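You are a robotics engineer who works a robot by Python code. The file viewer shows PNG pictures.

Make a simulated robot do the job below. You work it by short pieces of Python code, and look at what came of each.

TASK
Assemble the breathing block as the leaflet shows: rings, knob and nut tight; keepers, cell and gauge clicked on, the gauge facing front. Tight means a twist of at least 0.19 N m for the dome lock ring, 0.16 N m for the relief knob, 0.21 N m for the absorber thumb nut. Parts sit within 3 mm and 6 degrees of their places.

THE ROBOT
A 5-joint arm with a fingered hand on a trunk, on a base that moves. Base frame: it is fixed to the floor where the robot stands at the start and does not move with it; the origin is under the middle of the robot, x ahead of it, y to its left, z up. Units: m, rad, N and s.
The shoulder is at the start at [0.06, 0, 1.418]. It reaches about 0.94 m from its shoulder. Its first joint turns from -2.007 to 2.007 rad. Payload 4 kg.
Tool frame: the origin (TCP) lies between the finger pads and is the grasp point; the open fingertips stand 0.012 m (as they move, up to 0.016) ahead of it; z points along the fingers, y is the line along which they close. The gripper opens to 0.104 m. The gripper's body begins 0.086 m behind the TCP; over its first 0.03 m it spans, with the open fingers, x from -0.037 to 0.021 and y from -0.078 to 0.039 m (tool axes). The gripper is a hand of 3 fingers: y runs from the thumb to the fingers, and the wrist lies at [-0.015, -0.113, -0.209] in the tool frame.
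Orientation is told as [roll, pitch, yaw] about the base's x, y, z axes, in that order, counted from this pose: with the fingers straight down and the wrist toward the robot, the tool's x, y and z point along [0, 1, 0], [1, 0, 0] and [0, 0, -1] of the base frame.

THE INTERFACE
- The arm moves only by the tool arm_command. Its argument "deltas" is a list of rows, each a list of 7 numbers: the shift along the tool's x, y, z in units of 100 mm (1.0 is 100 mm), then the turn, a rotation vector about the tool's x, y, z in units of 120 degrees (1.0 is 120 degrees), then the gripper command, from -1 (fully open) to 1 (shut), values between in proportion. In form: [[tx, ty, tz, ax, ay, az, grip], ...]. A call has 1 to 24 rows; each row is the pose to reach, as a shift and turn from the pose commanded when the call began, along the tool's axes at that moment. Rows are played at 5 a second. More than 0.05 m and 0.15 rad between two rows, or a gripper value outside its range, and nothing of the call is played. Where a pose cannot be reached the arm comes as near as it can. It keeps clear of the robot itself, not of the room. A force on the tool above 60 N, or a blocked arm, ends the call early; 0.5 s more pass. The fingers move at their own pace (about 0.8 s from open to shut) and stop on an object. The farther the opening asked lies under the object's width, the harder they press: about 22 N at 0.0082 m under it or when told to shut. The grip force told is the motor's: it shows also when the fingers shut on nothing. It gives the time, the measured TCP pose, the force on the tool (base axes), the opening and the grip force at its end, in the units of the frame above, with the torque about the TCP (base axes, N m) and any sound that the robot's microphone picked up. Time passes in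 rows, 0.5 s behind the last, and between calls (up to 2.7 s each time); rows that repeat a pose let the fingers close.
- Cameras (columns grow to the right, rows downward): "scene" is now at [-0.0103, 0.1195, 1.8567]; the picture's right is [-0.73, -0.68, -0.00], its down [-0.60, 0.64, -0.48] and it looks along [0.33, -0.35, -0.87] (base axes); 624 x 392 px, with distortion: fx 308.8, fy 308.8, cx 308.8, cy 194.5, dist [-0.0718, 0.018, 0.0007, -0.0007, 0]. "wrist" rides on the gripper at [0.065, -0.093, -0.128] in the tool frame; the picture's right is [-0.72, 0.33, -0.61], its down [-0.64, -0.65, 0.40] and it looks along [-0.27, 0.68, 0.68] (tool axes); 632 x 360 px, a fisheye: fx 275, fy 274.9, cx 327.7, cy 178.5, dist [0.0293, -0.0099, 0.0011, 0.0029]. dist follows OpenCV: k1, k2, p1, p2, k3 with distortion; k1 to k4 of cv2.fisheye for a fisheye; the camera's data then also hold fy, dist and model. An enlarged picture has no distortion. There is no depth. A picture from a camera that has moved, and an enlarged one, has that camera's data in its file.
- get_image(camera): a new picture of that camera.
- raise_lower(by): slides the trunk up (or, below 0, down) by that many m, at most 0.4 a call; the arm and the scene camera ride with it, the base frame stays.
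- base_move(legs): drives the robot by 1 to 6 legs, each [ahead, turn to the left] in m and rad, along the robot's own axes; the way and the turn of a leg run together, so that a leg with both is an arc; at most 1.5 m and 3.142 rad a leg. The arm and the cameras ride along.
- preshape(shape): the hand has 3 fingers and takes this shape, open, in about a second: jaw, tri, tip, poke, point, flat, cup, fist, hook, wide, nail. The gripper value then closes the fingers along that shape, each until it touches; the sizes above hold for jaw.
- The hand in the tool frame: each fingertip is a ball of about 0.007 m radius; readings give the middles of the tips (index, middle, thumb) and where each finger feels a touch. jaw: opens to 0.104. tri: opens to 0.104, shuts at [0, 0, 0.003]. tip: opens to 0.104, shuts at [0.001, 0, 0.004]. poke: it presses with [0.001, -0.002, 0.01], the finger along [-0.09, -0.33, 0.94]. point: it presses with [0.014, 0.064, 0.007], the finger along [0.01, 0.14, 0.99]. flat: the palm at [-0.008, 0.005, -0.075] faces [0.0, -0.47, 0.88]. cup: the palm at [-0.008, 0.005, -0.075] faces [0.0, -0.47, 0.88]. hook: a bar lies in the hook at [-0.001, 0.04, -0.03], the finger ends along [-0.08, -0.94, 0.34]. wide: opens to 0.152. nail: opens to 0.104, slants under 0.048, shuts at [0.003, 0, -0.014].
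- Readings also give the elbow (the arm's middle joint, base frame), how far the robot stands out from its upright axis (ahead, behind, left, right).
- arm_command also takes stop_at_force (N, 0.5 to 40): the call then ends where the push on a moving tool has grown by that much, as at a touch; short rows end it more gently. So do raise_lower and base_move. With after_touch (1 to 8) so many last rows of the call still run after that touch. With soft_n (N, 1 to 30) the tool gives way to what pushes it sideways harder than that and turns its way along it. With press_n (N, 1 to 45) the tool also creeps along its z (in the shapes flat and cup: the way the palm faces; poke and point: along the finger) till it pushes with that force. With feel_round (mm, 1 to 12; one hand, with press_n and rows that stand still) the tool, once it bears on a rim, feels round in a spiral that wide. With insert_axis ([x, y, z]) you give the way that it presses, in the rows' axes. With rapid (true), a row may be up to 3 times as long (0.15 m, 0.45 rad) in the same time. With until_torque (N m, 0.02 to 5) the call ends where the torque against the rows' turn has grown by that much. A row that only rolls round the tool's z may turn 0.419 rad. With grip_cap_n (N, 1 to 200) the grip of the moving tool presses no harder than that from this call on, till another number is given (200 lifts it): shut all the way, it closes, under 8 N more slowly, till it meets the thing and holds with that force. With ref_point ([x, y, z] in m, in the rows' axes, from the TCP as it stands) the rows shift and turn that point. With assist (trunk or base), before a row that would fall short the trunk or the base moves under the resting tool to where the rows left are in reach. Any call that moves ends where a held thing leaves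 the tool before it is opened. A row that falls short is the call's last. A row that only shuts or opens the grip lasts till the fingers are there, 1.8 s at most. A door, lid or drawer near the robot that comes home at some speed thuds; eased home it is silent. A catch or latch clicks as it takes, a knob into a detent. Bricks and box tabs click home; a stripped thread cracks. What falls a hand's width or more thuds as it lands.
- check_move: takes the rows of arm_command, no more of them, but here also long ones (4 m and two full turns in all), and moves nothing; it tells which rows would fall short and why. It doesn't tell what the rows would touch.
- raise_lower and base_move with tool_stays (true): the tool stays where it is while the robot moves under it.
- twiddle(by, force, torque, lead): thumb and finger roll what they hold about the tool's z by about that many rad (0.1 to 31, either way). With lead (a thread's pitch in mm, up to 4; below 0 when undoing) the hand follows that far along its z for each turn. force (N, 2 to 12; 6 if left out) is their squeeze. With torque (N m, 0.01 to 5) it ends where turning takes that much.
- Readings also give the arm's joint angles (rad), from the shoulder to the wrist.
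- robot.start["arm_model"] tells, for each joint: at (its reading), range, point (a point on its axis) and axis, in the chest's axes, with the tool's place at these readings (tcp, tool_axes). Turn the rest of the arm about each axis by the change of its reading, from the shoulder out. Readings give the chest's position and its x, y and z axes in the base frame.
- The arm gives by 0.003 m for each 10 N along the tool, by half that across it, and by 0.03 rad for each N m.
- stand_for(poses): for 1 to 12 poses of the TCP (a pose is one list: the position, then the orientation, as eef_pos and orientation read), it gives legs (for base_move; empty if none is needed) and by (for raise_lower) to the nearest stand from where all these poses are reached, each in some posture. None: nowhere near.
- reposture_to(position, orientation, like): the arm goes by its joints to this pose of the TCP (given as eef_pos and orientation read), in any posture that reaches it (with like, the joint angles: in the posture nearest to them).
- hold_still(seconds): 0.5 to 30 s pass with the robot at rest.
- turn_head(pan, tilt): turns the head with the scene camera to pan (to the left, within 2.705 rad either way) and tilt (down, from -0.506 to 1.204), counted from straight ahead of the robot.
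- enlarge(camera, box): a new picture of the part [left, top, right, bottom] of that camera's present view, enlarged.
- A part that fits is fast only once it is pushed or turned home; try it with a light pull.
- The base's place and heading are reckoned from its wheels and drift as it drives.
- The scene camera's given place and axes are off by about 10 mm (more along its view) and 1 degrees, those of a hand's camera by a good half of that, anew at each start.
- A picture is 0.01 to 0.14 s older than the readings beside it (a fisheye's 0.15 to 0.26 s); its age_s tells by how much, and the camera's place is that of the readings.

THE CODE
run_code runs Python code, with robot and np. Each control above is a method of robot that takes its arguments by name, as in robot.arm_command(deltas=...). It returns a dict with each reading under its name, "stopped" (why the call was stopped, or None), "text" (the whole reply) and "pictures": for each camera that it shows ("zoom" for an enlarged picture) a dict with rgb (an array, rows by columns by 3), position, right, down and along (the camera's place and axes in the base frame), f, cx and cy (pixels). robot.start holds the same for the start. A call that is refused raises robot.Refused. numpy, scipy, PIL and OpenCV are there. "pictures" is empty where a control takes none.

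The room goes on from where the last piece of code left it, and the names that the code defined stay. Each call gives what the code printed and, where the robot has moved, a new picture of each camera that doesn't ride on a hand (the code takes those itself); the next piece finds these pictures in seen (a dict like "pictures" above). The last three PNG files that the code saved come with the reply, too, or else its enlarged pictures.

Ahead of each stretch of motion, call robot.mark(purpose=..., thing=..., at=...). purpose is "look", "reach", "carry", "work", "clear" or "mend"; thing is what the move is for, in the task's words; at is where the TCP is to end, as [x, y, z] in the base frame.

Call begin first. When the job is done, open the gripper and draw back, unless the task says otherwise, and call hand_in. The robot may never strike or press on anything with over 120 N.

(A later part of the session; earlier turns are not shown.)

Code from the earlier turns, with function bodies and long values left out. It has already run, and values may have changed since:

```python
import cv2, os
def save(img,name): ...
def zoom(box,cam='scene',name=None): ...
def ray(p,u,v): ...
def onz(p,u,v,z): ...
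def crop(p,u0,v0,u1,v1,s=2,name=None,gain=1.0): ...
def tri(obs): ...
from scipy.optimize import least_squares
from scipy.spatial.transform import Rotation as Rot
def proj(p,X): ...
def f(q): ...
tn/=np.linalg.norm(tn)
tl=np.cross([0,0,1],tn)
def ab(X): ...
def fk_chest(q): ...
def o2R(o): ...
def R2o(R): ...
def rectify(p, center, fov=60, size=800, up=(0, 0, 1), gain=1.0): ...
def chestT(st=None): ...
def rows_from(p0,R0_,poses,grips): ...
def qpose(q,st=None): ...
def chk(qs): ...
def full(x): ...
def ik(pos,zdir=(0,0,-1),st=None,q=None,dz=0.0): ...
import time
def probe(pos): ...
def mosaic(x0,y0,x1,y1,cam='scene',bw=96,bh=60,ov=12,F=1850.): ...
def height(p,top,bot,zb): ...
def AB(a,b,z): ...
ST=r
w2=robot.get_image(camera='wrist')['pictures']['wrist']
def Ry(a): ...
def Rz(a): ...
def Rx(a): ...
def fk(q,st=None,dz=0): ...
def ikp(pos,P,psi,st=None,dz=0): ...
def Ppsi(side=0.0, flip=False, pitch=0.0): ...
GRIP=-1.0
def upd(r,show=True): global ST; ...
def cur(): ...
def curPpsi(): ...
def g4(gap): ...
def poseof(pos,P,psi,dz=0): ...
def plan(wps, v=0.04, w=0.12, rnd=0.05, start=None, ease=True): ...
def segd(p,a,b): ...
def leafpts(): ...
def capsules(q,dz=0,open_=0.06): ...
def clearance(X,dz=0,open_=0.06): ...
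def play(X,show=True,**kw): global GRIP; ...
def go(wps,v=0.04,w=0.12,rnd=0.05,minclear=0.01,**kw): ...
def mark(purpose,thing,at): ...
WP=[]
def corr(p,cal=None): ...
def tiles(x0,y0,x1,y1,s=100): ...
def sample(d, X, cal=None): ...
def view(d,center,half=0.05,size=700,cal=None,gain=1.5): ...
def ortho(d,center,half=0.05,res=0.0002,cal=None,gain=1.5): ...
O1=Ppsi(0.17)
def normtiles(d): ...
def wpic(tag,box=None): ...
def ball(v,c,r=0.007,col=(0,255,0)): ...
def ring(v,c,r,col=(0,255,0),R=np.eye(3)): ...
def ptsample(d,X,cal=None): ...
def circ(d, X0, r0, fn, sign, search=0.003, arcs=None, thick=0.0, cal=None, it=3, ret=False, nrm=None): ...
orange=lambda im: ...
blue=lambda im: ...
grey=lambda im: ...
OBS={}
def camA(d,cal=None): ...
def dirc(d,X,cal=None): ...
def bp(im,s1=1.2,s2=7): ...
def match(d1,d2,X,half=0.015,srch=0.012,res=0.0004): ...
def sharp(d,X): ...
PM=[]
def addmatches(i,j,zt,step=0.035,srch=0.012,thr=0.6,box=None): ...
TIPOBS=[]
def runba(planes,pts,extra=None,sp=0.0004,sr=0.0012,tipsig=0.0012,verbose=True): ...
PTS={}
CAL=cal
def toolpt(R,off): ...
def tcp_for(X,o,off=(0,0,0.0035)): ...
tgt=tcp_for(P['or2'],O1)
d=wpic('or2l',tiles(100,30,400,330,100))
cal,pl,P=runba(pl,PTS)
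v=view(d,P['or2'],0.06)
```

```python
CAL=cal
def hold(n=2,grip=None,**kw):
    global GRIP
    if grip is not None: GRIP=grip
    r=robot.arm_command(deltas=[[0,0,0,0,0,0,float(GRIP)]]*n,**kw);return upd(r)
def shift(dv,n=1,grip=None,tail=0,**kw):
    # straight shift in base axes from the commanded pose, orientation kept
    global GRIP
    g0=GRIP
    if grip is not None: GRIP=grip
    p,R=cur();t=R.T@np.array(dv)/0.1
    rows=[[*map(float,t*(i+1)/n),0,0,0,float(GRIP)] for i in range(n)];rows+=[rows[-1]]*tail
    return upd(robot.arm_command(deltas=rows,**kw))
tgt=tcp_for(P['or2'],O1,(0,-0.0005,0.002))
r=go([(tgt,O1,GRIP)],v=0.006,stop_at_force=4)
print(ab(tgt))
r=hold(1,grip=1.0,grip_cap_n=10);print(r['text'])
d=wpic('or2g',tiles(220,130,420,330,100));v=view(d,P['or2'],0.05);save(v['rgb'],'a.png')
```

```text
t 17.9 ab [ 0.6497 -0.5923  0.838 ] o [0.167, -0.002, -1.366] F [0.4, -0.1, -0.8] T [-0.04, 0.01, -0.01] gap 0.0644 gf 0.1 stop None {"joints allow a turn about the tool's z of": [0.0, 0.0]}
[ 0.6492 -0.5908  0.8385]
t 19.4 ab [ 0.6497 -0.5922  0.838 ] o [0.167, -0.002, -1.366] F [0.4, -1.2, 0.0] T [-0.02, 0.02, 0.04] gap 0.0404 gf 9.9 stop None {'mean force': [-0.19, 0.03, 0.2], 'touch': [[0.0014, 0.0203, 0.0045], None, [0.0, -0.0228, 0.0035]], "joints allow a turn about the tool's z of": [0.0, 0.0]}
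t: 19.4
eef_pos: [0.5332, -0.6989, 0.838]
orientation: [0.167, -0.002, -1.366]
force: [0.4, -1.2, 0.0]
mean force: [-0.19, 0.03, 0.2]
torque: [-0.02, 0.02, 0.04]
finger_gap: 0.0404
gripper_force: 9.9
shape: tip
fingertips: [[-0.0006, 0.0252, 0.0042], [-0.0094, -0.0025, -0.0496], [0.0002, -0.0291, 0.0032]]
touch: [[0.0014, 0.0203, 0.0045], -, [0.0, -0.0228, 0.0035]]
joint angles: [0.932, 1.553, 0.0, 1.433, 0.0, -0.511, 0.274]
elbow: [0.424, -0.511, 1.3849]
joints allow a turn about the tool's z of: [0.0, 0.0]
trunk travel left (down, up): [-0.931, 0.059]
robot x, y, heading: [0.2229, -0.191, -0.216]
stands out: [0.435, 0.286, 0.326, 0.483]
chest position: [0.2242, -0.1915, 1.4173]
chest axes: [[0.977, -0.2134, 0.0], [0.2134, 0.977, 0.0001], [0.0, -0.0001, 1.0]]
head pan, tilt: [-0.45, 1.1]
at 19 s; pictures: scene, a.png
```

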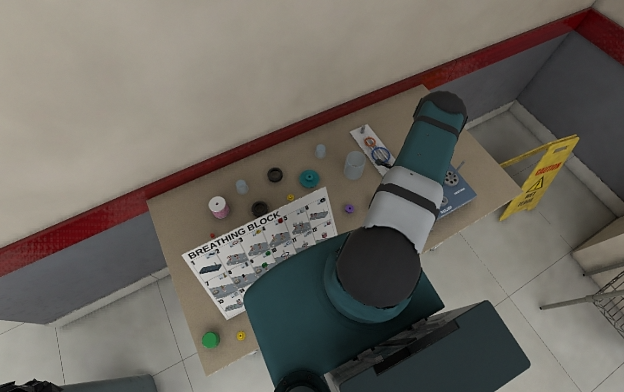

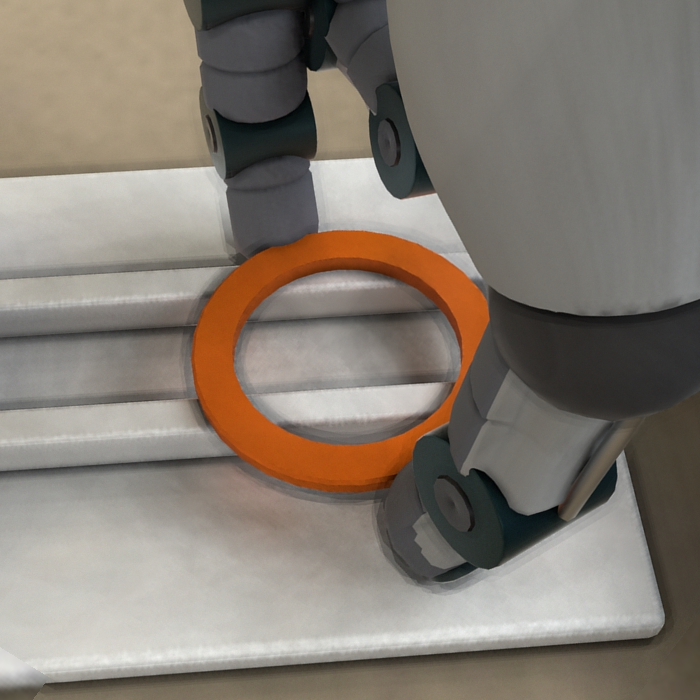

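```python
dW2=dict(tag='w2',raw=w2,z=[],p=np.array([0.1826,-0.4701,0.956]),R=o2R([0.044,-0.492,-2.028]))
def triw(obs):
    A=np.zeros((3,3));b=np.zeros(3)
    for d,dc in obs:
        o,M=camA(d);v=M@dc;Pm=np.eye(3)-np.outer(v,v);A+=Pm;b+=Pm@o
    return np.linalg.solve(A,b)
def pix(d,u,v,z): return onz(corr(d['raw']),u,v,z)
for nm,(u,v_),(u2,v2) in [('in',(257,228),(46,112)),('out',(312,187),(103,79))]:
    o1=circ(WP[0],pix(WP[0],u,v_,0.895),0.009,grey,1,0.004,arcs=[(40,320)]);o2=circ(dW2,pix(dW2,u2,v2,0.895),0.009,grey,1,0.004,arcs=[(40,320)])
    X=triw([(WP[0],o1['dirc']),(dW2,o2['dirc'])]);print(nm,ab(X),o1['r'],o1['inl'],o2['r'],o2['inl']);PTS[nm]=dict(X=X,obs=[(0,o1['dirc'])])
OUT=PTS['out']['X'].copy();IN=PTS['in']['X'].copy()
mark('carry','orange seal',OUT)
p,R=cur()
hov=tcp_for(OUT+[0,0,0.03],O1,(0,-0.0012,0.004))
r=go([(p+[0,0,0.085],O1,1),(hov+[0,0,0.008]+tn*0.05,O1,1),(hov,O1,1)],v=0.035)
d=wpic('outh',tiles(130,100,400,350,90));save(d['raw']['rgb'],'w.png');v=view(d,OUT+[0,0,0.012],0.055);save(v['rgb'],'a.png');print(r['touch'])
```

```text
in [ 0.463  -0.4766  0.8977] 0.008357600866381501 1.0 0.008469060957956291 0.978494623655914
out [ 0.4633 -0.5642  0.8987] 0.00833591052933066 1.0 0.008395048709199488 0.7096774193548387
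t 21.8 ab [ 0.4608 -0.5636  0.9323] o [0.166, 0.006, -1.686] F [0.3, 0.9, -0.3] T [-0.02, 0.0, 0.0] gap 0.0388 gf 9.8 stop None {'touch': [[0.0005, 0.0191, 0.0037], None, [-0.0008, -0.0234, 0.0025]], "joints allow a turn about the tool's z of": [0.0, 0.0]}
[[0.0005, 0.0191, 0.0037], None, [-0.0008, -0.0234, 0.0025]]
at 22 s; pictures: scene, w.png, a.png
```

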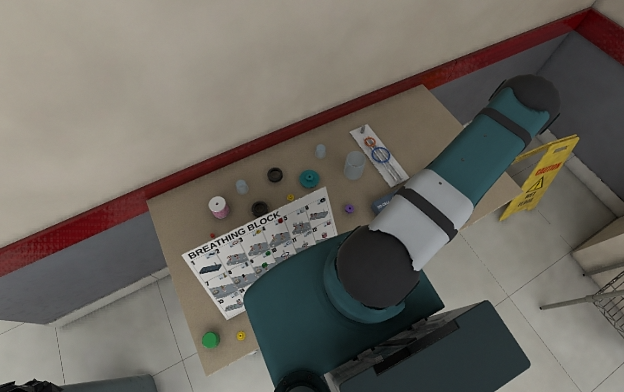

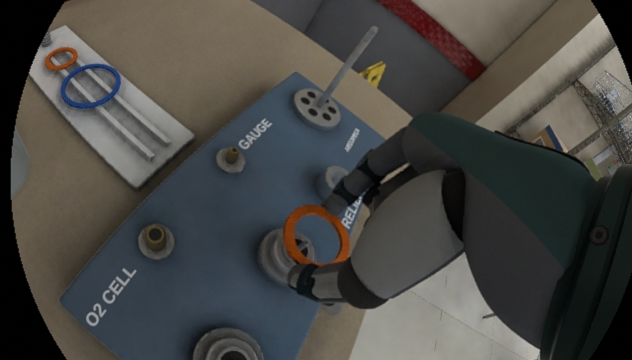

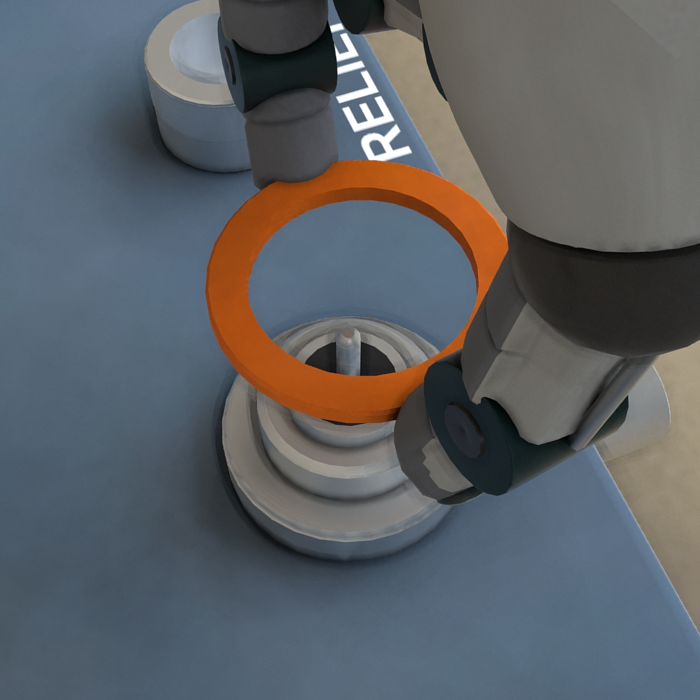

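```python
def edges(v,fn,thr,minlen=40):
    f=cv2.GaussianBlur(fn(v['rgb'].astype(np.float32)),(0,0),1.0);m=(f>thr).astype(np.uint8)
    m=cv2.morphologyEx(m,cv2.MORPH_OPEN,np.ones((3,3),np.uint8))
    cs,_=cv2.findContours(m,cv2.RETR_LIST,cv2.CHAIN_APPROX_NONE)
    return np.vstack([c[:,0,:] for c in cs if len(c)>minlen]).astype(float)
def rays(v,E):
    D=v['along']+((E[:,0]-v['cx'])/v['f'])[:,None]*v['right']+((E[:,1]-v['cy'])/v['f'])[:,None]*v['down'];return D/np.linalg.norm(D,axis=1)[:,None]
def nvec(t): n=np.array([t[0],t[1],1.]);return n/np.linalg.norm(n)
def raddist(o,D,c,n):
    X=o+D*(((c-o)@n)/(D@n))[:,None];return np.linalg.norm(X-c,axis=1)
def fitring(v,E,c0,Ro,Ri,t,free=False,fixz=None):
    D=rays(v,E);o=v['position']
    def f(x):
        c=c0+x[:3];n=nvec(x[3:5]*20);ro,ri,th=(Ro+x[5],Ri+x[6],t+x[7]) if free else (Ro,Ri,t)
        a=raddist(o,D,c+n*th/2,n);b=raddist(o,D,c-n*th/2,n)
        eo=np.minimum(a,b)-ro;ei=np.maximum(a,b)-ri
        r_=np.where(np.abs(eo)<np.abs(ei),eo,ei)*1000
        return np.r_[r_,(c[2]-fixz)*1e5] if fixz is not None else r_
    x=np.zeros(8 if free else 5)
    for fs in (1.5,0.4,0.12):
        s=least_squares(f,x,loss='cauchy',f_scale=fs,x_scale=1e-3);x=s.x
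    return c0+x[:3],nvec(x[3:5]*20),(np.abs(s.fun)<0.25).mean(),(np.array([Ro,Ri,t])+x[5:] if free else None)
def Rn(n):
    a=np.cross([0,0,1],n);s=np.linalg.norm(a);return Rot.from_rotvec(a/s*np.arcsin(s)).as_matrix() if s>1e-9 else np.eye(3)
v2=view(WP[2],P['or2'],0.035);c,n,inl,dims=fitring(v2,edges(v2,orange,110),P['or2'],0.022,0.016,0.003,True,P['or2'][2]);print(ab(c),n,inl,dims)
ORD=dims
for d_ in (WP[3],WP[4]):
    c0=d_['p']+d_['R']@[0,-0.002,0.003];v=view(d_,c0,0.035);c,n,inl,_=fitring(v,edges(v,orange,110),c0,*ORD)
    print(d_['tag'],ab(c),'tool',d_['R'].T@(c-d_['p'])*1000,'n tool',d_['R'].T@n,'n',ab(n),inl)
for s_ in (1,-1):
    ring(v,c+s_*n*ORD[2]/2,ORD[0],R=Rn(n));ring(v,c+s_*n*ORD[2]/2,ORD[1],R=Rn(n))
for i in (0,2): ball(v,d['p']+d['R']@d['tips'][i],col=(255,255,0))
save(v['rgb'],'a.png');print(d['tips'])
```

```text
[ 0.6497 -0.5904  0.8365] [-0.0034 -0.0163  0.9999] 1.0 [0.0221 0.0166 0.0023]
or2g [ 0.6497 -0.5906  0.8354] tool [ 0.1437 -1.4257  2.6901] n tool [ 0.1588  0.0158 -0.9872] n [-0.0018 -0.0156  0.9999] 0.8365580448065173
outh [ 0.4619 -0.563   0.93  ] tool [ 0.686  -0.5033  2.4712] n tool [ 0.1586  0.0205 -0.9871] n [-0.005  -0.0269  0.9996] 0.8303941908713693
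[[-0.0003  0.0242  0.0041]
 [-0.0085 -0.0022 -0.0593]
 [ 0.0002 -0.0291  0.0032]]
at 22 s; pictures: a.png
```

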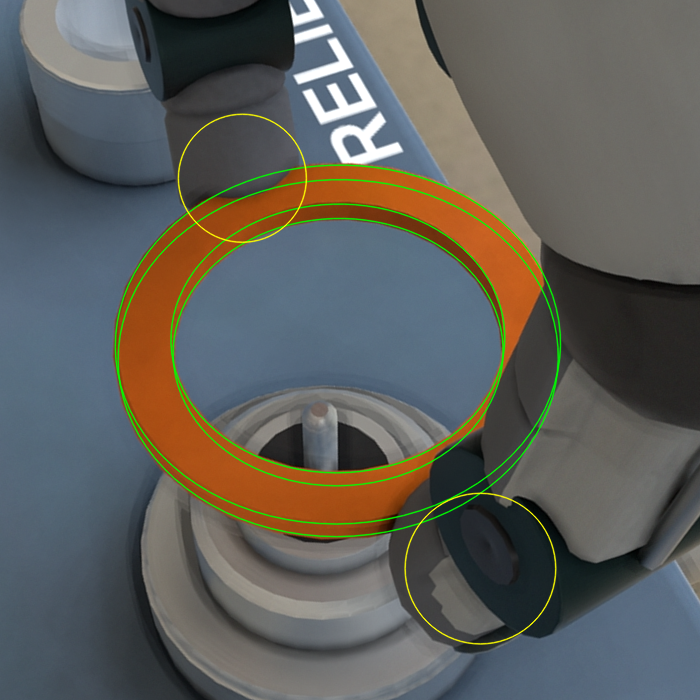

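```python
TEXT=[(0.555,-0.445),(0.555,-0.465),(0.555,-0.63),(0.555,-0.648),(0.437,-0.665),(0.437,-0.65),(0.46,-0.745),(0.46,-0.76)]
def addtext(i,j,zb,srch=0.005):
    n=0
    for a,b in TEXT:
        X=AB(a,b,zb)
        if not(sharp(WP[i],X) and sharp(WP[j],X)): continue
        Y,s=match(WP[i],WP[j],X,half=0.008,srch=srch,res=0.0002)
        if s>0.75: PM.append((i,j,dirc(WP[i],X),dirc(WP[j],Y),'block'));n+=1
    return n
d=WP[4];d['z']+=[zoom(b,'wrist') for b in tiles(30,10,400,100,90)+tiles(40,100,130,350,90)];normtiles(d)
print(addtext(4,0,0.864),addmatches(4,0,0.821,step=0.03,srch=0.004),addmatches(4,1,0.821,step=0.03,srch=0.004))
pl['block']=0.864
save(np.hstack([ortho(WP[i],AB(0.50,-0.62,0.864),0.2,0.0005) for i in (0,4)]),'a.png')
o=circ(WP[0],pix(WP[0],236,143,0.885),0.004,grey,1,0.002);o2=circ(WP[4],pix(WP[4],158,233,0.885),0.004,grey,1,0.002)
X=triw([(WP[0],o['dirc']),(WP[4],o2['dirc'])]);print('o2',ab(X),o['r'],o['inl'],o2['r'],o2['inl']);PTS['o2port']=dict(X=X,obs=[(0,o['dirc']),(4,o2['dirc'])])
o=circ(WP[4],OUT,0.0084,grey,1,0.002,arcs=[(20,70),(290,340),(160,200)]);print(ab(o['X']),o['r'],o['inl'])
PTS['out']['obs'].append((4,o['dirc']))
for nm in ('or1','blue'): PTS[nm]['X']=P[nm];PTS[nm]['obs'].append((4,circ(d,P[nm],0.022 if nm=='or1' else 0.0363,orange if nm=='or1' else blue,-1,0.003,thick=0.0025)['dirc']))
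cal,pl,P=runba(pl,PTS,extra=lambda z,p:[(p['in'][2]-p['out'][2])/0.0001,(p['or2'][2]-0.8355)/0.001])
```

```text
5 18 23
o2 [ 0.5494 -0.5182  0.8827] 0.004453756752067303 1.0 0.004487251168678072 1.0
[ 0.4632 -0.5653  0.8987] 0.0081923538506272 0.9574468085106383
cal rot mrad [-2.8821 11.8992  9.353 ] +- [1.5152 1.258  1.7561] shift mm [-0.0801 -0.494   3.2449] +- [0.7362 0.7668 1.1353]
planes {'table': np.float64(0.8199), 'block': np.float64(0.8701)} [0.001 0.001] match med 0.034 152 pt rms 0.033 tips [ 2.1 -0.7  0.5  0.4 -2.4  0.8]
pose errs rms [2.0582 1.392  1.0085 0.7861 0.309  0.2641]
or2 [ 0.6477 -0.5891  0.8356] [0.8 1.  0.9]
blue [ 0.7451 -0.5926  0.8352] [0.9 1.2 1.1]
or1 [ 0.8186 -0.5889  0.835 ] [1.1 1.3 1.2]
in [ 0.4621 -0.4749  0.8947] [0.8 1.1 1.2]
out [ 0.4627 -0.5647  0.8947] [0.9 1.1 1.2]
o2port [ 0.5472 -0.5142  0.8868] [0.8 1.  1.2]
at 22 s; pictures: a.png
```

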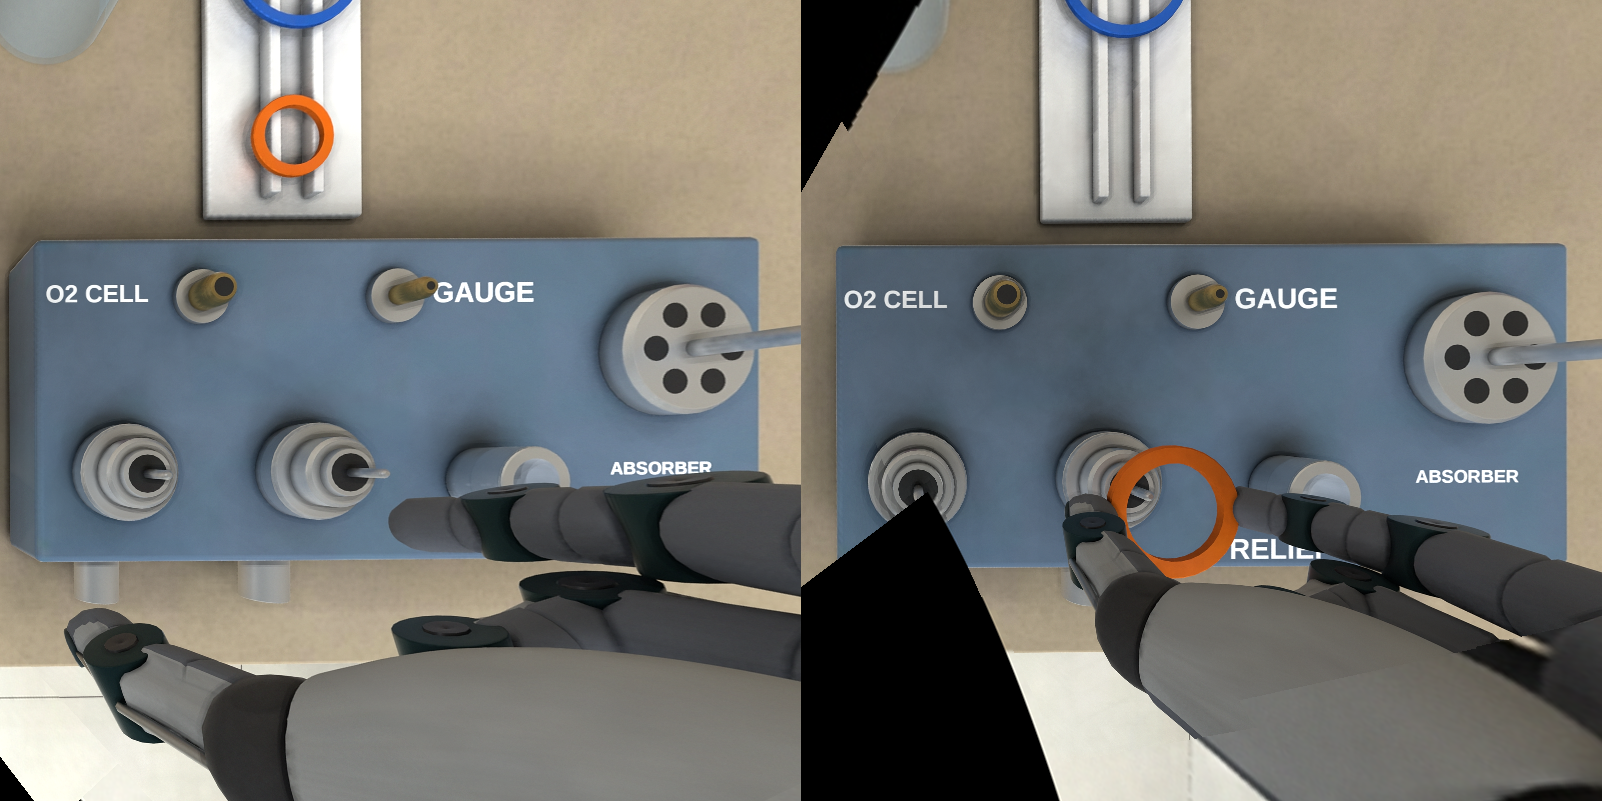

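```python
def corr(p,cal=None):
    cal=CAL if cal is None else cal
    A=np.stack([p['right'],p['down'],p['along']],1);u_,_,vt=np.linalg.svd(A);A=u_@vt
    A2=A@Rot.from_rotvec(cal[:3]).as_matrix();o=np.array(p['position'])+A@cal[3:];d=dict(p)
    if p.get('E') is not None:
        Re,te=p['E'];o=Re@o+te;A2=Re@A2
    d.update(position=o,right=A2[:,0],down=A2[:,1],along=A2[:,2]);return d
def setE(d,E):
    d['E']=E;d['raw']['E']=E
    for z in d['z']: z['E']=E
import inspect
# absorber holes as landmarks
ABS_H=[]
for n_,(u,v_) in enumerate([(656,348),(675,315),(713,315),(675,381),(713,381)]):
    X=AB(0.5+(400-v_)*0.0005,-0.62+(400-u)*0.0005,0.864);X=onz(corr(WP[0]['raw']),*proj(corr(WP[0]['raw']),X)[0],0.882)
    o=circ(WP[0],X,0.006,grey,1,0.003);o2=circ(WP[4],o['X'],0.006,grey,1,0.005)
    X=triw([(WP[0],o['dirc']),(WP[4],o2['dirc'])]);print(ab(X),o['r'],o['inl'],o2['inl']);PTS['ah%d'%n_]=dict(X=X,obs=[(0,o['dirc']),(4,o2['dirc'])])
print(addtext(4,0,0.870));PM[:]=[m for m in PM]
def runba2(planes,pts,extra=None,sp=0.0006,sr=0.002,tipsig=0.0015):
    global CAL
    for d_ in WP: setE(d_,None)
    import builtins
    cal,pl_,P_=runba(planes,pts,extra,sp,sr,tipsig)
    CAL=cal
    return pl_,P_
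pl,P=runba2(pl,PTS,extra=lambda z,p:[(p['in'][2]-p['out'][2])/0.0001,(p['or2'][2]-0.8355)/0.001]+[(p['ah0'][2]-p['ah%d'%i][2])/0.0001 for i in range(1,5)]+[(p['or2'][2]-p[n_][2])/0.0001 for n_ in ('or1','blue')])
def pnp(d,obs,sp=0.001,sr=0.002,yaw=None,verbose=True):
    # obs: (map point, direction in camera axes)
    setE(d,None);o,A=camA(d);X=np.array([a for a,b in obs]);D=np.array([b for a,b in obs]);pv=d['p']
    sg=np.array([sr,sr,yaw or sr,sp,sp,min(sp,0.001)])
    def f(x):
        Re=Rot.from_rotvec(x[:3]).as_matrix();O=pv+Re@(o-pv)+x[3:];r_=D@(Re@A).T;w_=X-O;e=((w_-r_*(r_*w_).sum(1)[:,None])/0.00015).ravel()
        return np.r_[np.sign(e)*np.sqrt(4*np.log1p(e**2/4)),x/sg]
    def f0(x):
        Re=Rot.from_rotvec(x[:3]).as_matrix();O=pv+Re@(o-pv)+x[3:];r_=D@(Re@A).T;w_=X-O;return np.r_[((w_-r_*(r_*w_).sum(1)[:,None])/0.0005).ravel(),x/sg]
    x=least_squares(f0,np.zeros(6),x_scale=1e-3,loss='soft_l1').x
    x=least_squares(f,x,x_scale=1e-3).x;Re=Rot.from_rotvec(x[:3]).as_matrix();setE(d,(Re,pv-Re@pv+x[3:]))
    e=np.linalg.norm(f0(x)[:-6].reshape(-1,3),axis=1)*0.5
    if verbose: print('pnp',d['tag'],'n',len(obs),'rot',(x[:3]*1000).round(1),'shift ab',(ab(x[3:])*1000).round(2),'res med/max',np.median(e).round(2),e.max().round(2))
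    return x
for i in (0,4):
    pnp(WP[i],[(P[nm],dc) for nm in PTS for j,dc in PTS[nm]['obs'] if j==i],sp=0.0006)
```

```text
[ 0.5213 -0.7254  0.8795] 0.005782287954816296 1.0 1.0
[ 0.5377 -0.7394  0.8762] 0.005777887921437138 1.0 1.0
[ 0.5372 -0.7539  0.8784] 0.005762116477722676 1.0 1.0
[ 0.5056 -0.7289  0.8832] 0.005772460230420439 1.0 1.0
[ 0.5055 -0.7428  0.8854] 0.005764066411469357 1.0 1.0
5
cal rot mrad [-1.9489 11.5046  8.0866] +- [1.9425 1.7398 2.3316] shift mm [-0.0992 -0.9071  3.1638] +- [0.9362 0.9609 1.2945]
planes {'table': np.float64(0.8202), 'block': np.float64(0.8703)} [0.001 0.001] match med 0.032 157 pt rms 0.034 tips [ 1.7 -0.4  0.2  0.1 -2.   0.8]
pose errs rms [2.3397 1.4493 1.1199 0.8614 0.2945 0.2651]
or2 [ 0.6483 -0.5894  0.8355] [1.1 1.3 0.9]
blue [ 0.7455 -0.5926  0.8355] [1.2 1.4 0.9]
or1 [ 0.8187 -0.5886  0.8355] [1.3 1.5 0.9]
in [ 0.4624 -0.4752  0.8949] [1.1 1.3 1.2]
out [ 0.4632 -0.565   0.8949] [1.1 1.4 1.2]
o2port [ 0.5476 -0.5144  0.887 ] [1.  1.3 1.2]
ah0 [ 0.5214 -0.7239  0.8801] [1.2 2.  1.3]
ah1 [ 0.537  -0.7328  0.8801] [1.2 2.  1.4]
ah2 [ 0.5371 -0.7507  0.8801] [1.3 2.1 1.4]
ah3 [ 0.5059 -0.733   0.8801] [1.2 2.  1.4]
ah4 [ 0.5061 -0.7509  0.8801] [1.3 2.1 1.4]
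pnp blk1 n 11 rot [-3.9  1.8 -2.1] shift ab [-0.88 -0.34  0.33] res med/max 0.03 0.13
pnp outh n 9 rot [-0.1 -1.   0.9] shift ab [1.21 0.7  0.13] res med/max 0.02 0.06
at 22 s; pictures: none, as the robot has not moved
```

```python
IN,OUT=P['in'].copy(),P['out'].copy()
def profile(d,axis,z0,z1,rmax=0.03,res=0.0001,gain=1.6,front=True):
    # picture with z up along the axis' near side: columns = side offset, for reading (r,z) of level circles from their side extremes
    o,_=camA(d);h=np.array(axis)-o;h[2]=0;h/=np.linalg.norm(h);s=np.cross(h,[0,0,1])
    zs=np.arange(z1,z0,-res);rs=np.arange(-rmax,rmax,res)
    X=np.array([axis[0],axis[1],0])+rs[None,:,None]*s+zs[:,None,None]*np.array([0,0,1.])
    im=np.clip(sample(d,X)*gain,0,255).astype(np.uint8)
    for z in np.arange(np.ceil(z0*200)/200,z1,0.005):
        y=int(round((z1-z)/res));cv2.line(im,(0,y),(14,y),(255,255,0),1);cv2.putText(im,'%.3f'%z,(16,y+4),0,0.4,(255,255,0),1)
    for r_ in np.arange(-np.floor(rmax*200)/200,rmax,0.005):
        x=int(round((r_+rmax)/res));cv2.line(im,(x,0),(x,10),(255,255,0),1)
    return im
def circz(d,axis,z,r,fn,sign,search=0.001,arcs=None,thick=0):
    o=circ(d,[axis[0],axis[1],z],r,fn,sign,search,arcs,thick);O,A=camA(d);v=A@o['dirc']
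    t=((np.array(axis)-O)[:2]@v[:2])/(v[:2]@v[:2]);X=O+t*v
    return round(X[2],4),round(o['ang']*t,5),round(float(np.linalg.norm((X-axis)[:2])),5),round(o['inl'],2)
v=view(WP[0],IN-[0,0,0.005],0.035,gain=1.7)
for r_,z in [(0.0084,0.895),(0.011,0.895),(0.011,0.890),(0.016,0.889),(0.016,0.880),(0.0225,0.880),(0.0225,0.870)]: ring(v,[IN[0],IN[1],z],r_)
d=WP[4];v2=view(d,OUT-[0,0,0.005],0.035,gain=1.7)
for r_,z in [(0.0084,0.895),(0.011,0.895),(0.011,0.890),(0.016,0.889),(0.016,0.880),(0.0225,0.880),(0.0225,0.870)]: ring(v2,[OUT[0],OUT[1],z],r_)
save(np.hstack([v['rgb'],v2['rgb']]),'a.png')
save(profile(WP[0],IN,0.86,0.92),'b.png')
c0=d['p']+d['R']@[0,-0.002,0.003];v=view(d,c0,0.035);c,n,inl,_=fitring(v,edges(v,orange,110),c0,*ORD);print(ab(c),ab(n),ab(OUT-c))
```

```text
[ 0.4627 -0.5605  0.9305] [-0.0035 -0.0272  0.9996] [ 0.0005 -0.0045 -0.0356]
at 22 s; pictures: a.png, b.png
```

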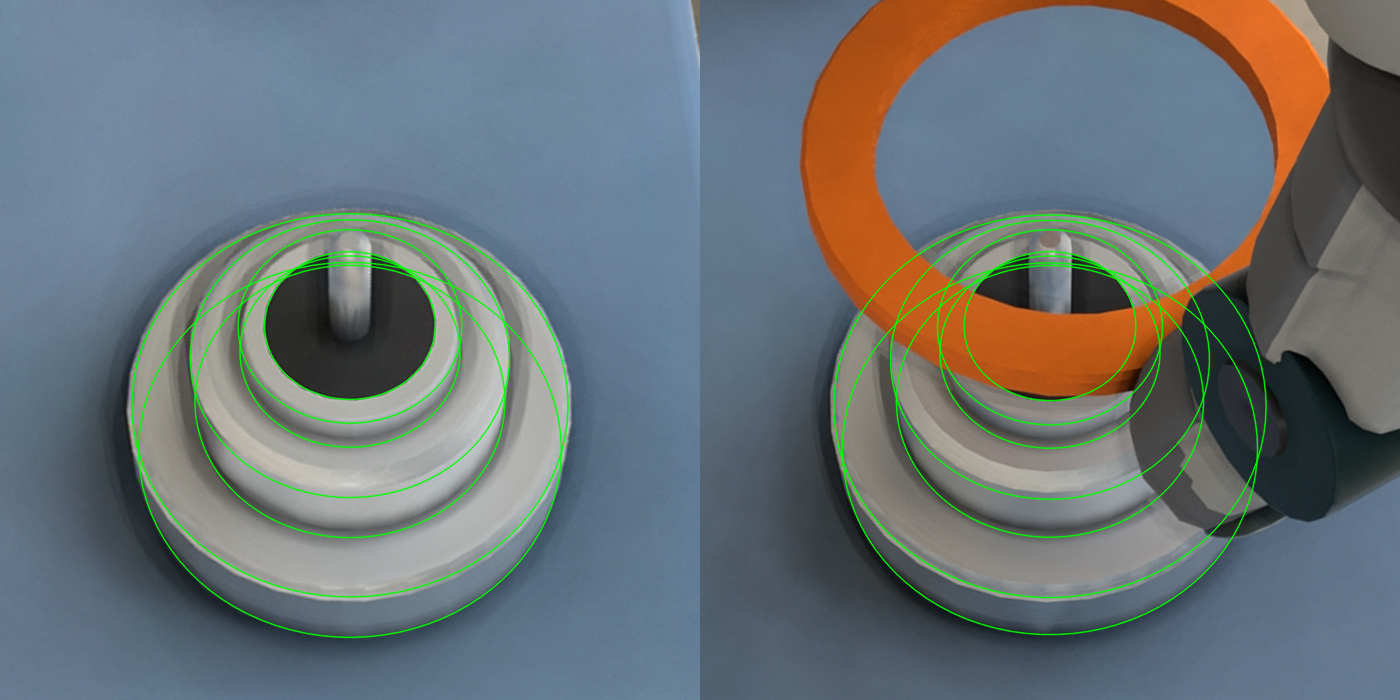

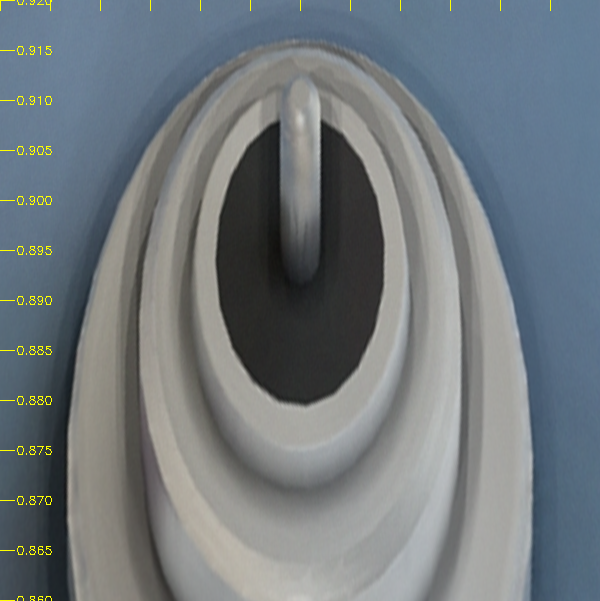

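```python
KEY='fingertips at the last pose, as now bent (base frame)'
def getcmd():
    tips=np.array(ST['fingertips']);S=np.array([[15.003,0,0],[-15.001,0,0.004],[0.002,0.005,15.007],[0,0.003,-15.005]]);A=[];B=[]
    for s in S:
        r=robot.check_move(deltas=[[*map(float,s),0,0,0,float(GRIP)]]);B+=r[KEY];A+=list(tips+s*0.1)
    A=np.array(A);B=np.array(B);R=Rot.align_vectors(B-B.mean(0),A-A.mean(0))[0].as_matrix()
    return B.mean(0)-R@A.mean(0),R
t0=time.time();pc,Rc=getcmd();p,R=cur();print(time.time()-t0,'meas-cmd',ab(p-pc)*1000,Rot.from_matrix(R@Rc.T).as_rotvec()*1000)
Re,te=d['E'];print('ring in tool',(Re@d['R']).T@(c-(Re@d['p']+te))*1000)
def play(X,show=True,**kw):
    global GRIP
    n=len(X);nc=int(np.ceil(n/24));r=None
    for ch in np.array_split(np.arange(n),nc):
        p0,Rm=getcmd();poses=[]
        for x in X[ch]:
            R,q,ok=poseof(x[:3],x[3],x[4])
            assert ok,('unreachable',ab(x[:3]),q)
            poses.append((x[:3],R))
        rows=rows_from(p0,Rm,poses,[float(np.clip(g,-1,1)) for g in X[ch,5]])
        r=robot.arm_command(deltas=rows,**kw);upd(r,show and (ch[-1]==n-1 or bool(r['stopped'])));GRIP=float(X[ch[-1],5])
        if r['stopped']: break
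    if show: print('   meas-aim mm',(ab(np.array(r['eef_pos'])-X[-1,:3])*1000).round(1))
    return r
dl=OUT-c;dl[2]=0
tgt=p+dl+[0,0,0.897-c[2]]
r=go([(p+dl+[0,0,-0.012],O1,1),(tgt,O1,1)],v=0.012)
d=wpic('outl',tiles(100,60,400,350,100))
```

```text
Traceback (most recent call last):
  File "code34", line 9, in <module>
    t0=time.time();pc,Rc=getcmd();p,R=cur();print(time.time()-t0,'meas-cmd',ab(p-pc)*1000,Rot.from_matrix(R@Rc.T).as_rotvec()*1000)
                         ~~~~~~^^
  File "code34", line 6, in getcmd
    r=robot.check_move(deltas=[[*map(float,s),0,0,0,float(GRIP)]]);B+=r[KEY];A+=list(tips+s*0.1)
Refused: 15.003 is not a number from -15 to 15
at 22 s; pictures: none, as the robot has not moved
```

```python
MAPC={'in':0.0084,'out':0.0084,'o2port':0.0045,'ah0':0.0058,'ah1':0.0058,'ah2':0.0058,'ah3':0.0058,'ah4':0.0058}
MAP={n_:P[n_].copy() for n_ in MAPC}
ZB=0.8702;ZT=0.8202
# reference patches of the block's lettering and the table's grain
REFS=[]
for a,b in [(0.549,-0.443),(0.549,-0.459),(0.549,-0.475),(0.549,-0.628),(0.549,-0.643),(0.549,-0.659),(0.465,-0.715),(0.465,-0.73),(0.465,-0.745)]:
    X=AB(a,b,ZB);src=WP[0] if b>-0.5 else WP[4];REFS.append((X,0.008,0.0002,bp(ortho(src,X,0.008,0.0002,gain=1),1.2,12),12))
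for a,b in [(0.43,-0.665),(0.43,-0.65)]:
    X=AB(a,b,ZB);REFS.append((X,0.008,0.0002,bp(ortho(WP[4],X,0.008,0.0002,gain=1),1.2,12),12))
for a,b in [(0.63,-0.67),(0.63,-0.71),(0.67,-0.67),(0.67,-0.72),(0.72,-0.68),(0.64,-0.77),(0.72,-0.76),(0.78,-0.68),(0.62,-0.51),(0.66,-0.51),(0.62,-0.46),(0.66,-0.43),(0.55,-0.36),(0.56,-0.395)]:
    X=AB(a,b,ZT);src=WP[0] if b>-0.55 else WP[4];REFS.append((X,0.015,0.0004,bp(ortho(src,X,0.015,0.0004,gain=1)),7))
def findref(d,ref,srch):
    X,half,res,A,s2=ref;B=bp(ortho(d,X,half+srch,res,gain=1),1.2,s2)
    m=cv2.matchTemplate(B,A,cv2.TM_CCOEFF_NORMED);i,j=np.unravel_index(m.argmax(),m.shape)
    if not(0<i<m.shape[0]-1 and 0<j<m.shape[1]-1): return None,0
    di=0.5*(m[i-1,j]-m[i+1,j])/(m[i-1,j]-2*m[i,j]+m[i+1,j]);dj=0.5*(m[i,j-1]-m[i,j+1])/(m[i,j-1]-2*m[i,j]+m[i,j+1]);ci=(m.shape[0]-1)/2
    return X-(i+di-ci)*res*tn-(j+dj-ci)*res*tl,float(m.max())
def localize(d,srch=0.005,sp=0.001,yaw=None,skip=(),verbose=True):
    for rep in range(2):
        obs=[];names=[]
        for n_,ref in enumerate(REFS):
            if not sharp(d,ref[0]): continue
            Y,s=findref(d,ref,srch)
            if s>(0.8 if ref[4]==12 else 0.6): obs.append((ref[0],dirc(d,Y)));names.append(n_)
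        for nm,r_ in MAPC.items():
            if nm in skip or not sharp(d,MAP[nm]) or srch>0.006: continue
            o=circ(d,MAP[nm],r_,grey,1,min(srch,0.003))
            if o['inl']>0.7 and abs(o['r']-r_)<0.0003: obs.append((MAP[nm],o['dirc']));names.append(nm)
        if len(obs)<3: print('localize failed',names);return None
        x=pnp(d,obs,sp=sp,yaw=yaw,verbose=verbose and rep==1);srch=0.002
    if verbose: print('  used',names)
    return x
x=localize(d)
c0=d['p']+d['R']@[0,-0.002,0.003];v=view(d,c0,0.035);c,n,inl,_=fitring(v,edges(v,orange,110),c0,*ORD);print(ab(c),ab(n),inl,'to go',ab(OUT-c)*1000)
for r_,z in [(0.0084,0.895),(0.011,0.895)]: ring(v,[OUT[0],OUT[1],z],r_)
save(v['rgb'],'a.png')
```

```text
pnp outh n 29 rot [ 0.1 -1.2  0.8] shift ab [1.25 0.64 0.13] res med/max 0.05 0.3
  used [0, 1, 2, 3, 4, 5, 6, 7, 8, 9, 10, 11, 12, 13, 14, 15, 16, 17, 18, 19, 20, 21, 24, 'o2port', 'ah0', 'ah1', 'ah2', 'ah3', 'ah4']
[ 0.4628 -0.5606  0.9305] [-0.0036 -0.027   0.9996] 0.833248342682305 to go [  0.4196  -4.454  -35.5519]
at 22 s; pictures: a.png
```

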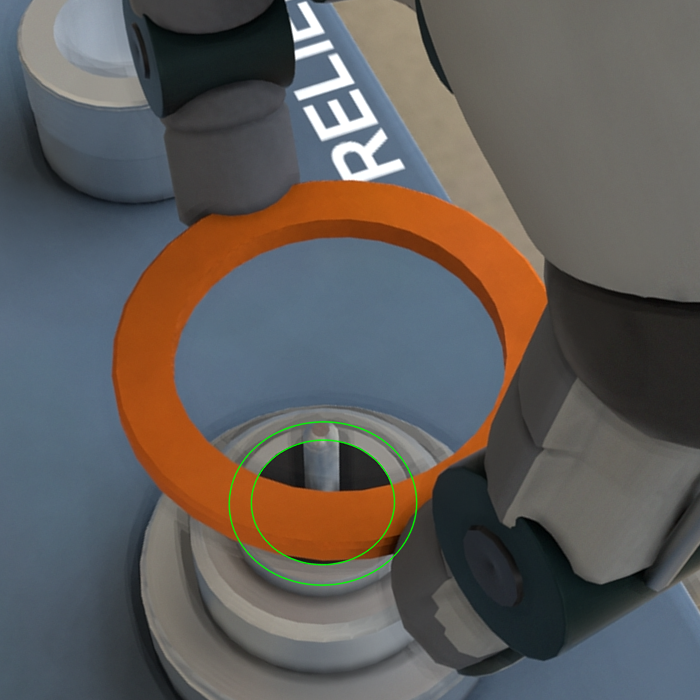

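```python
def getcmd():
    tips=np.array(ST['fingertips']);S=np.array([[14.003,0,0],[-14.001,0,0.004],[0.002,0.005,14.007],[0,0.003,-14.005]]);A=[];B=[]
    for s in S:
        r=robot.check_move(deltas=[[*map(float,s),0,0,0,float(GRIP)]]);B+=r[KEY];A+=list(tips+s*0.1)
    A=np.array(A);B=np.array(B);R=Rot.align_vectors(B-B.mean(0),A-A.mean(0))[0].as_matrix()
    return B.mean(0)-R@A.mean(0),R
t0=time.time();pc,Rc=getcmd();p,R=cur();print(time.time()-t0,'meas-cmd',ab(p-pc)*1000,Rot.from_matrix(R@Rc.T).as_rotvec()*1000)
def intool(d,c):
    Re,te=d.get('E') or (np.eye(3),np.zeros(3));return (Re@d['R']).T@(c-(Re@d['p']+te))
print('ring in tool',intool(d,c)*1000)
def play(X,show=True,**kw):
    global GRIP
    n=len(X);nc=int(np.ceil(n/24));r=None
    for ch in np.array_split(np.arange(n),nc):
        p0,Rm=getcmd();poses=[]
        for x in X[ch]:
            R,q,ok=poseof(x[:3],x[3],x[4])
            assert ok,('unreachable',ab(x[:3]),q)
            poses.append((x[:3],R))
        rows=rows_from(p0,Rm,poses,[float(np.clip(g,-1,1)) for g in X[ch,5]])
        r=robot.arm_command(deltas=rows,**kw);upd(r,show and (ch[-1]==n-1 or bool(r['stopped'])));GRIP=float(X[ch[-1],5])
        if r['stopped']: break
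    if show: print('   meas-aim mm',(ab(np.array(r['eef_pos'])-X[-1,:3])*1000).round(1))
    return r
dl=OUT-c;dl[2]=0
tgt=p+dl+[0,0,0.897-c[2]]
r=go([(p+dl+[0,0,-0.012],O1,1),(tgt,O1,1)],v=0.012)
d=wpic('outl',tiles(100,60,400,350,100))
x=localize(d)
c0=d['p']+d['R']@[0,-0.002,0.003];v=view(d,c0,0.035);c,n,inl,_=fitring(v,edges(v,orange,110),c0,*ORD);print(ab(c),ab(n),inl,'to go',ab(OUT-c)*1000,intool(d,c)*1000)
for r_,z in [(0.0084,0.895),(0.011,0.895)]: ring(v,[OUT[0],OUT[1],z],r_)
save(v['rgb'],'a.png')
```

```text
1.3137054443359375 meas-cmd [-0.1525  2.8311 -0.4855] [ 2.7276  5.7671 -1.8036]
ring in tool [ 0.5128 -2.3658  2.0866]
t 23.0 ab [ 0.4613 -0.5683  0.8994] o [0.171, -0.006, -1.686] F [0.5, -0.3, -0.4] T [0.0, 0.02, 0.0] gap 0.0388 gf 10.0 stop None {'touch': [[0.001, 0.0197, 0.0039], None, [-0.0005, -0.024, 0.0031]], "joints allow a turn about the tool's z of": [0.0, 0.0]}
   meas-aim mm [ 0.  -0.2  0.6]
pnp outl n 22 rot [-0.2 -1.   0.6] shift ab [-0.9   1.08 -0.31] res med/max 0.04 0.39
  used [1, 2, 3, 4, 5, 6, 7, 8, 11, 12, 13, 14, 15, 16, 17, 'out', 'o2port', 'ah0', 'ah1', 'ah2', 'ah3', 'ah4']
[ 0.4619 -0.5631  0.8966] [-0.0044 -0.017   0.9998] 0.8252674477840041 to go [ 1.2455 -1.9182 -1.7035] [ 1.3964 -4.0516  2.7135]
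at 23 s; pictures: scene, a.png
```

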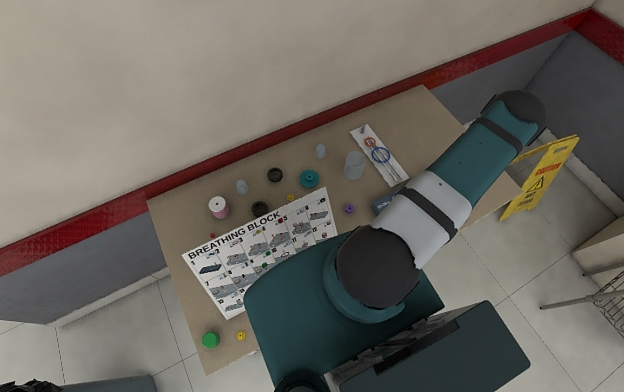

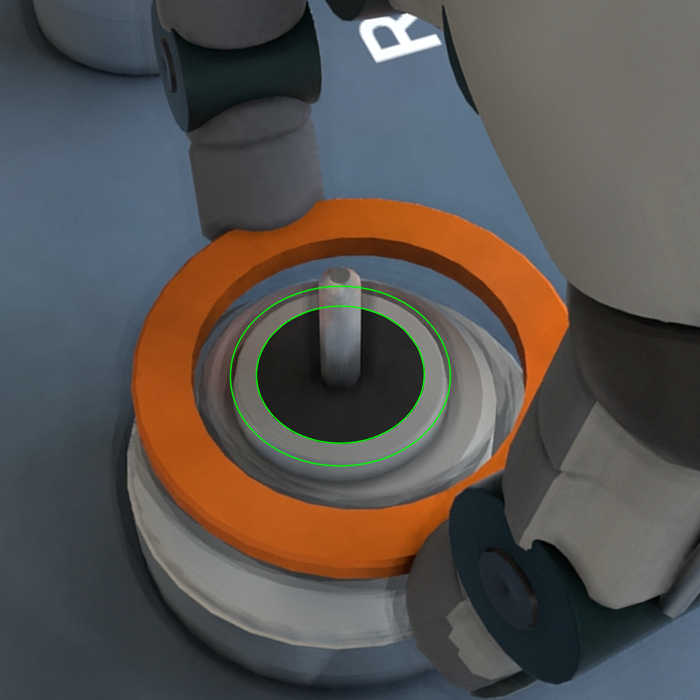

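```python
AIM=tgt.copy()
_play=play
def play(X,show=True,**kw):
    global AIM
    r=_play(X,show,**kw);AIM=X[-1,:3].copy() if not r['stopped'] else getcmd()[0];return r
def line(dvs,o,grip=None,**kw):
    # rows given as shifts from the last aim
    g=GRIP if grip is None else grip
    return play(np.array([np.r_[AIM+np.array(dv),o,g] for dv in dvs]),**kw)
dl=OUT-c;dl[2]=0
dz=0.8808-c[2]
r=line([dl+[0,0,dz*f_] for f_ in (0.15,0.4,0.65,0.85,1.0)],O1,stop_at_force=3)
d=wpic('outd',tiles(100,60,400,350,100));x=localize(d)
c0=d['p']+d['R']@[0,-0.002,0.003];v=view(d,c0,0.035);c,n,inl,_=fitring(v,edges(v,orange,110),c0,*ORD);print(ab(c),ab(n),inl,'to go',ab(OUT-c)*1000,intool(d,c)*1000)
save(v['rgb'],'a.png')
```

```text
t 24.6 ab [ 0.463  -0.5704  0.8863] o [0.171, -0.004, -1.684] F [0.4, -0.1, 0.9] T [0.02, 0.0, 0.0] gap 0.0383 gf 9.6 stop stopped in row 5: the force on the tool changed by as much as was asked; the commanded pose now lies on the row's line, as far along as the tool got {'touch': [[-0.0002, 0.0192, 0.0037], None, [-0.0002, -0.0233, 0.0032]], "joints allow a turn about the tool's z of": [0.0, 0.0], 'stopped in row 5': "the force on the tool changed by as much as was asked; the commanded pose now lies on the row's line, as far along as the tool got"}
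   meas-aim mm [ 0.5 -0.4  3.3]
pnp outd n 20 rot [ 0.2 -0.1  0.9] shift ab [ 1.36  2.04 -0.4 ] res med/max 0.05 0.36
  used [2, 3, 4, 5, 6, 7, 8, 11, 12, 13, 15, 16, 17, 'out', 'o2port', 'ah0', 'ah1', 'ah2', 'ah3', 'ah4']
[ 0.4637 -0.5648  0.8847] [-0.0192 -0.0186  0.9996] 0.6349942062572422 to go [-0.4937 -0.2428 10.1952] [-0.5931 -3.5813  1.0673]
at 25 s; pictures: scene, a.png
```

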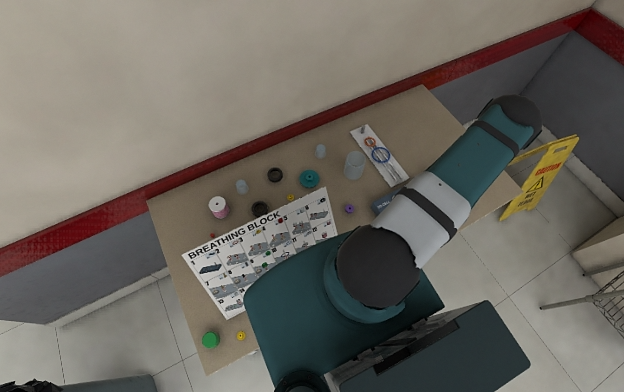

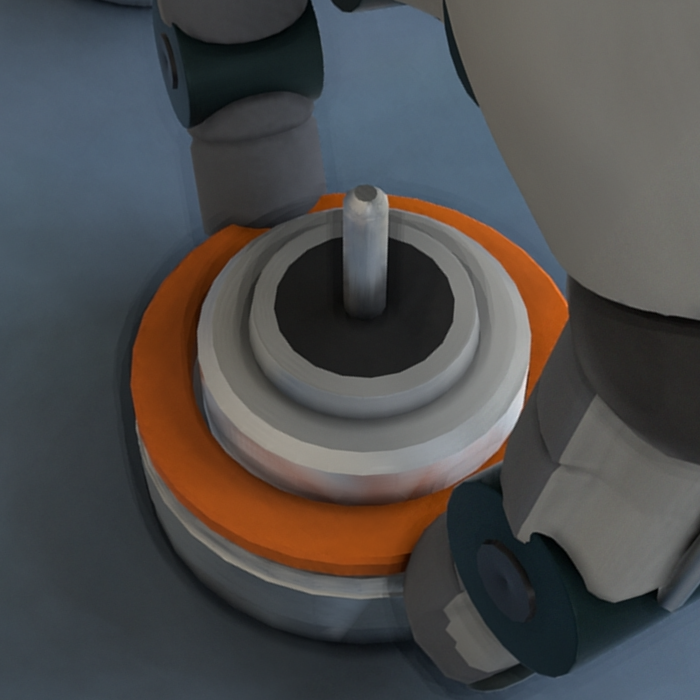

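```python
O2=Ppsi(0.27)
t1=tcp_for(P['or1'],O2,(0,-0.001,0.003))
print(ikp(t1,*O2), np.degrees(np.arctan2(*ab(poseof(t1,*O2)[0][:,1])[[1,0]])))
mark('clear','orange seal',AIM+[0,0,0.06])
G=g4(0.064)
r=line([[0,0,0],[0,0,0.001]],O1,grip=G,show=False)
mark('reach','orange seal',t1)
r=go([(AIM+[0,0,0.065],O1,G),(t1+[0,0,0.10]-tn*0.08,O2,G),(t1+[0,0,0.02],O2,G)],v=0.04)
d=wpic('or1l',tiles(130,60,400,350,100));save(d['raw']['rgb'],'w.png')
def fitflat(d,X0,fn,dims,thr=110,half=0.035,fixz=None):
    v=view(d,X0,half);c,n,inl,_=fitring(v,edges(v,fn,thr),np.array(X0),*dims,fixz=fixz);return c,n,inl,v
c,n,inl,v=fitflat(d,P['or1'],orange,ORD);print(ab(c),ab(n),inl,ab(c-P['or1'])*1000)
save(v['rgb'],'a.png')
```

```text
(array([ 0.727 ,  1.738 ,  0.    ,  0.8809,  0.    , -0.1698,  0.431 ]), np.True_) -63.153489345858866
t 28.4 ab [ 0.8185 -0.5895  0.8591] o [0.27, 0.001, -1.282] F [0.7, 0.0, 0.5] T [0.01, -0.03, 0.03] gap 0.0627 gf 0.1 stop None {"joints allow a turn about the tool's z of": [0.0, 0.0]}
   meas-aim mm [0.1 0.3 0.7]
[ 0.82   -0.5866  0.8361] [ 0.0004 -0.0159  0.9999] 0.9663461538461539 [1.3736 1.9724 0.5494]
at 28 s; pictures: scene, w.png, a.png
```

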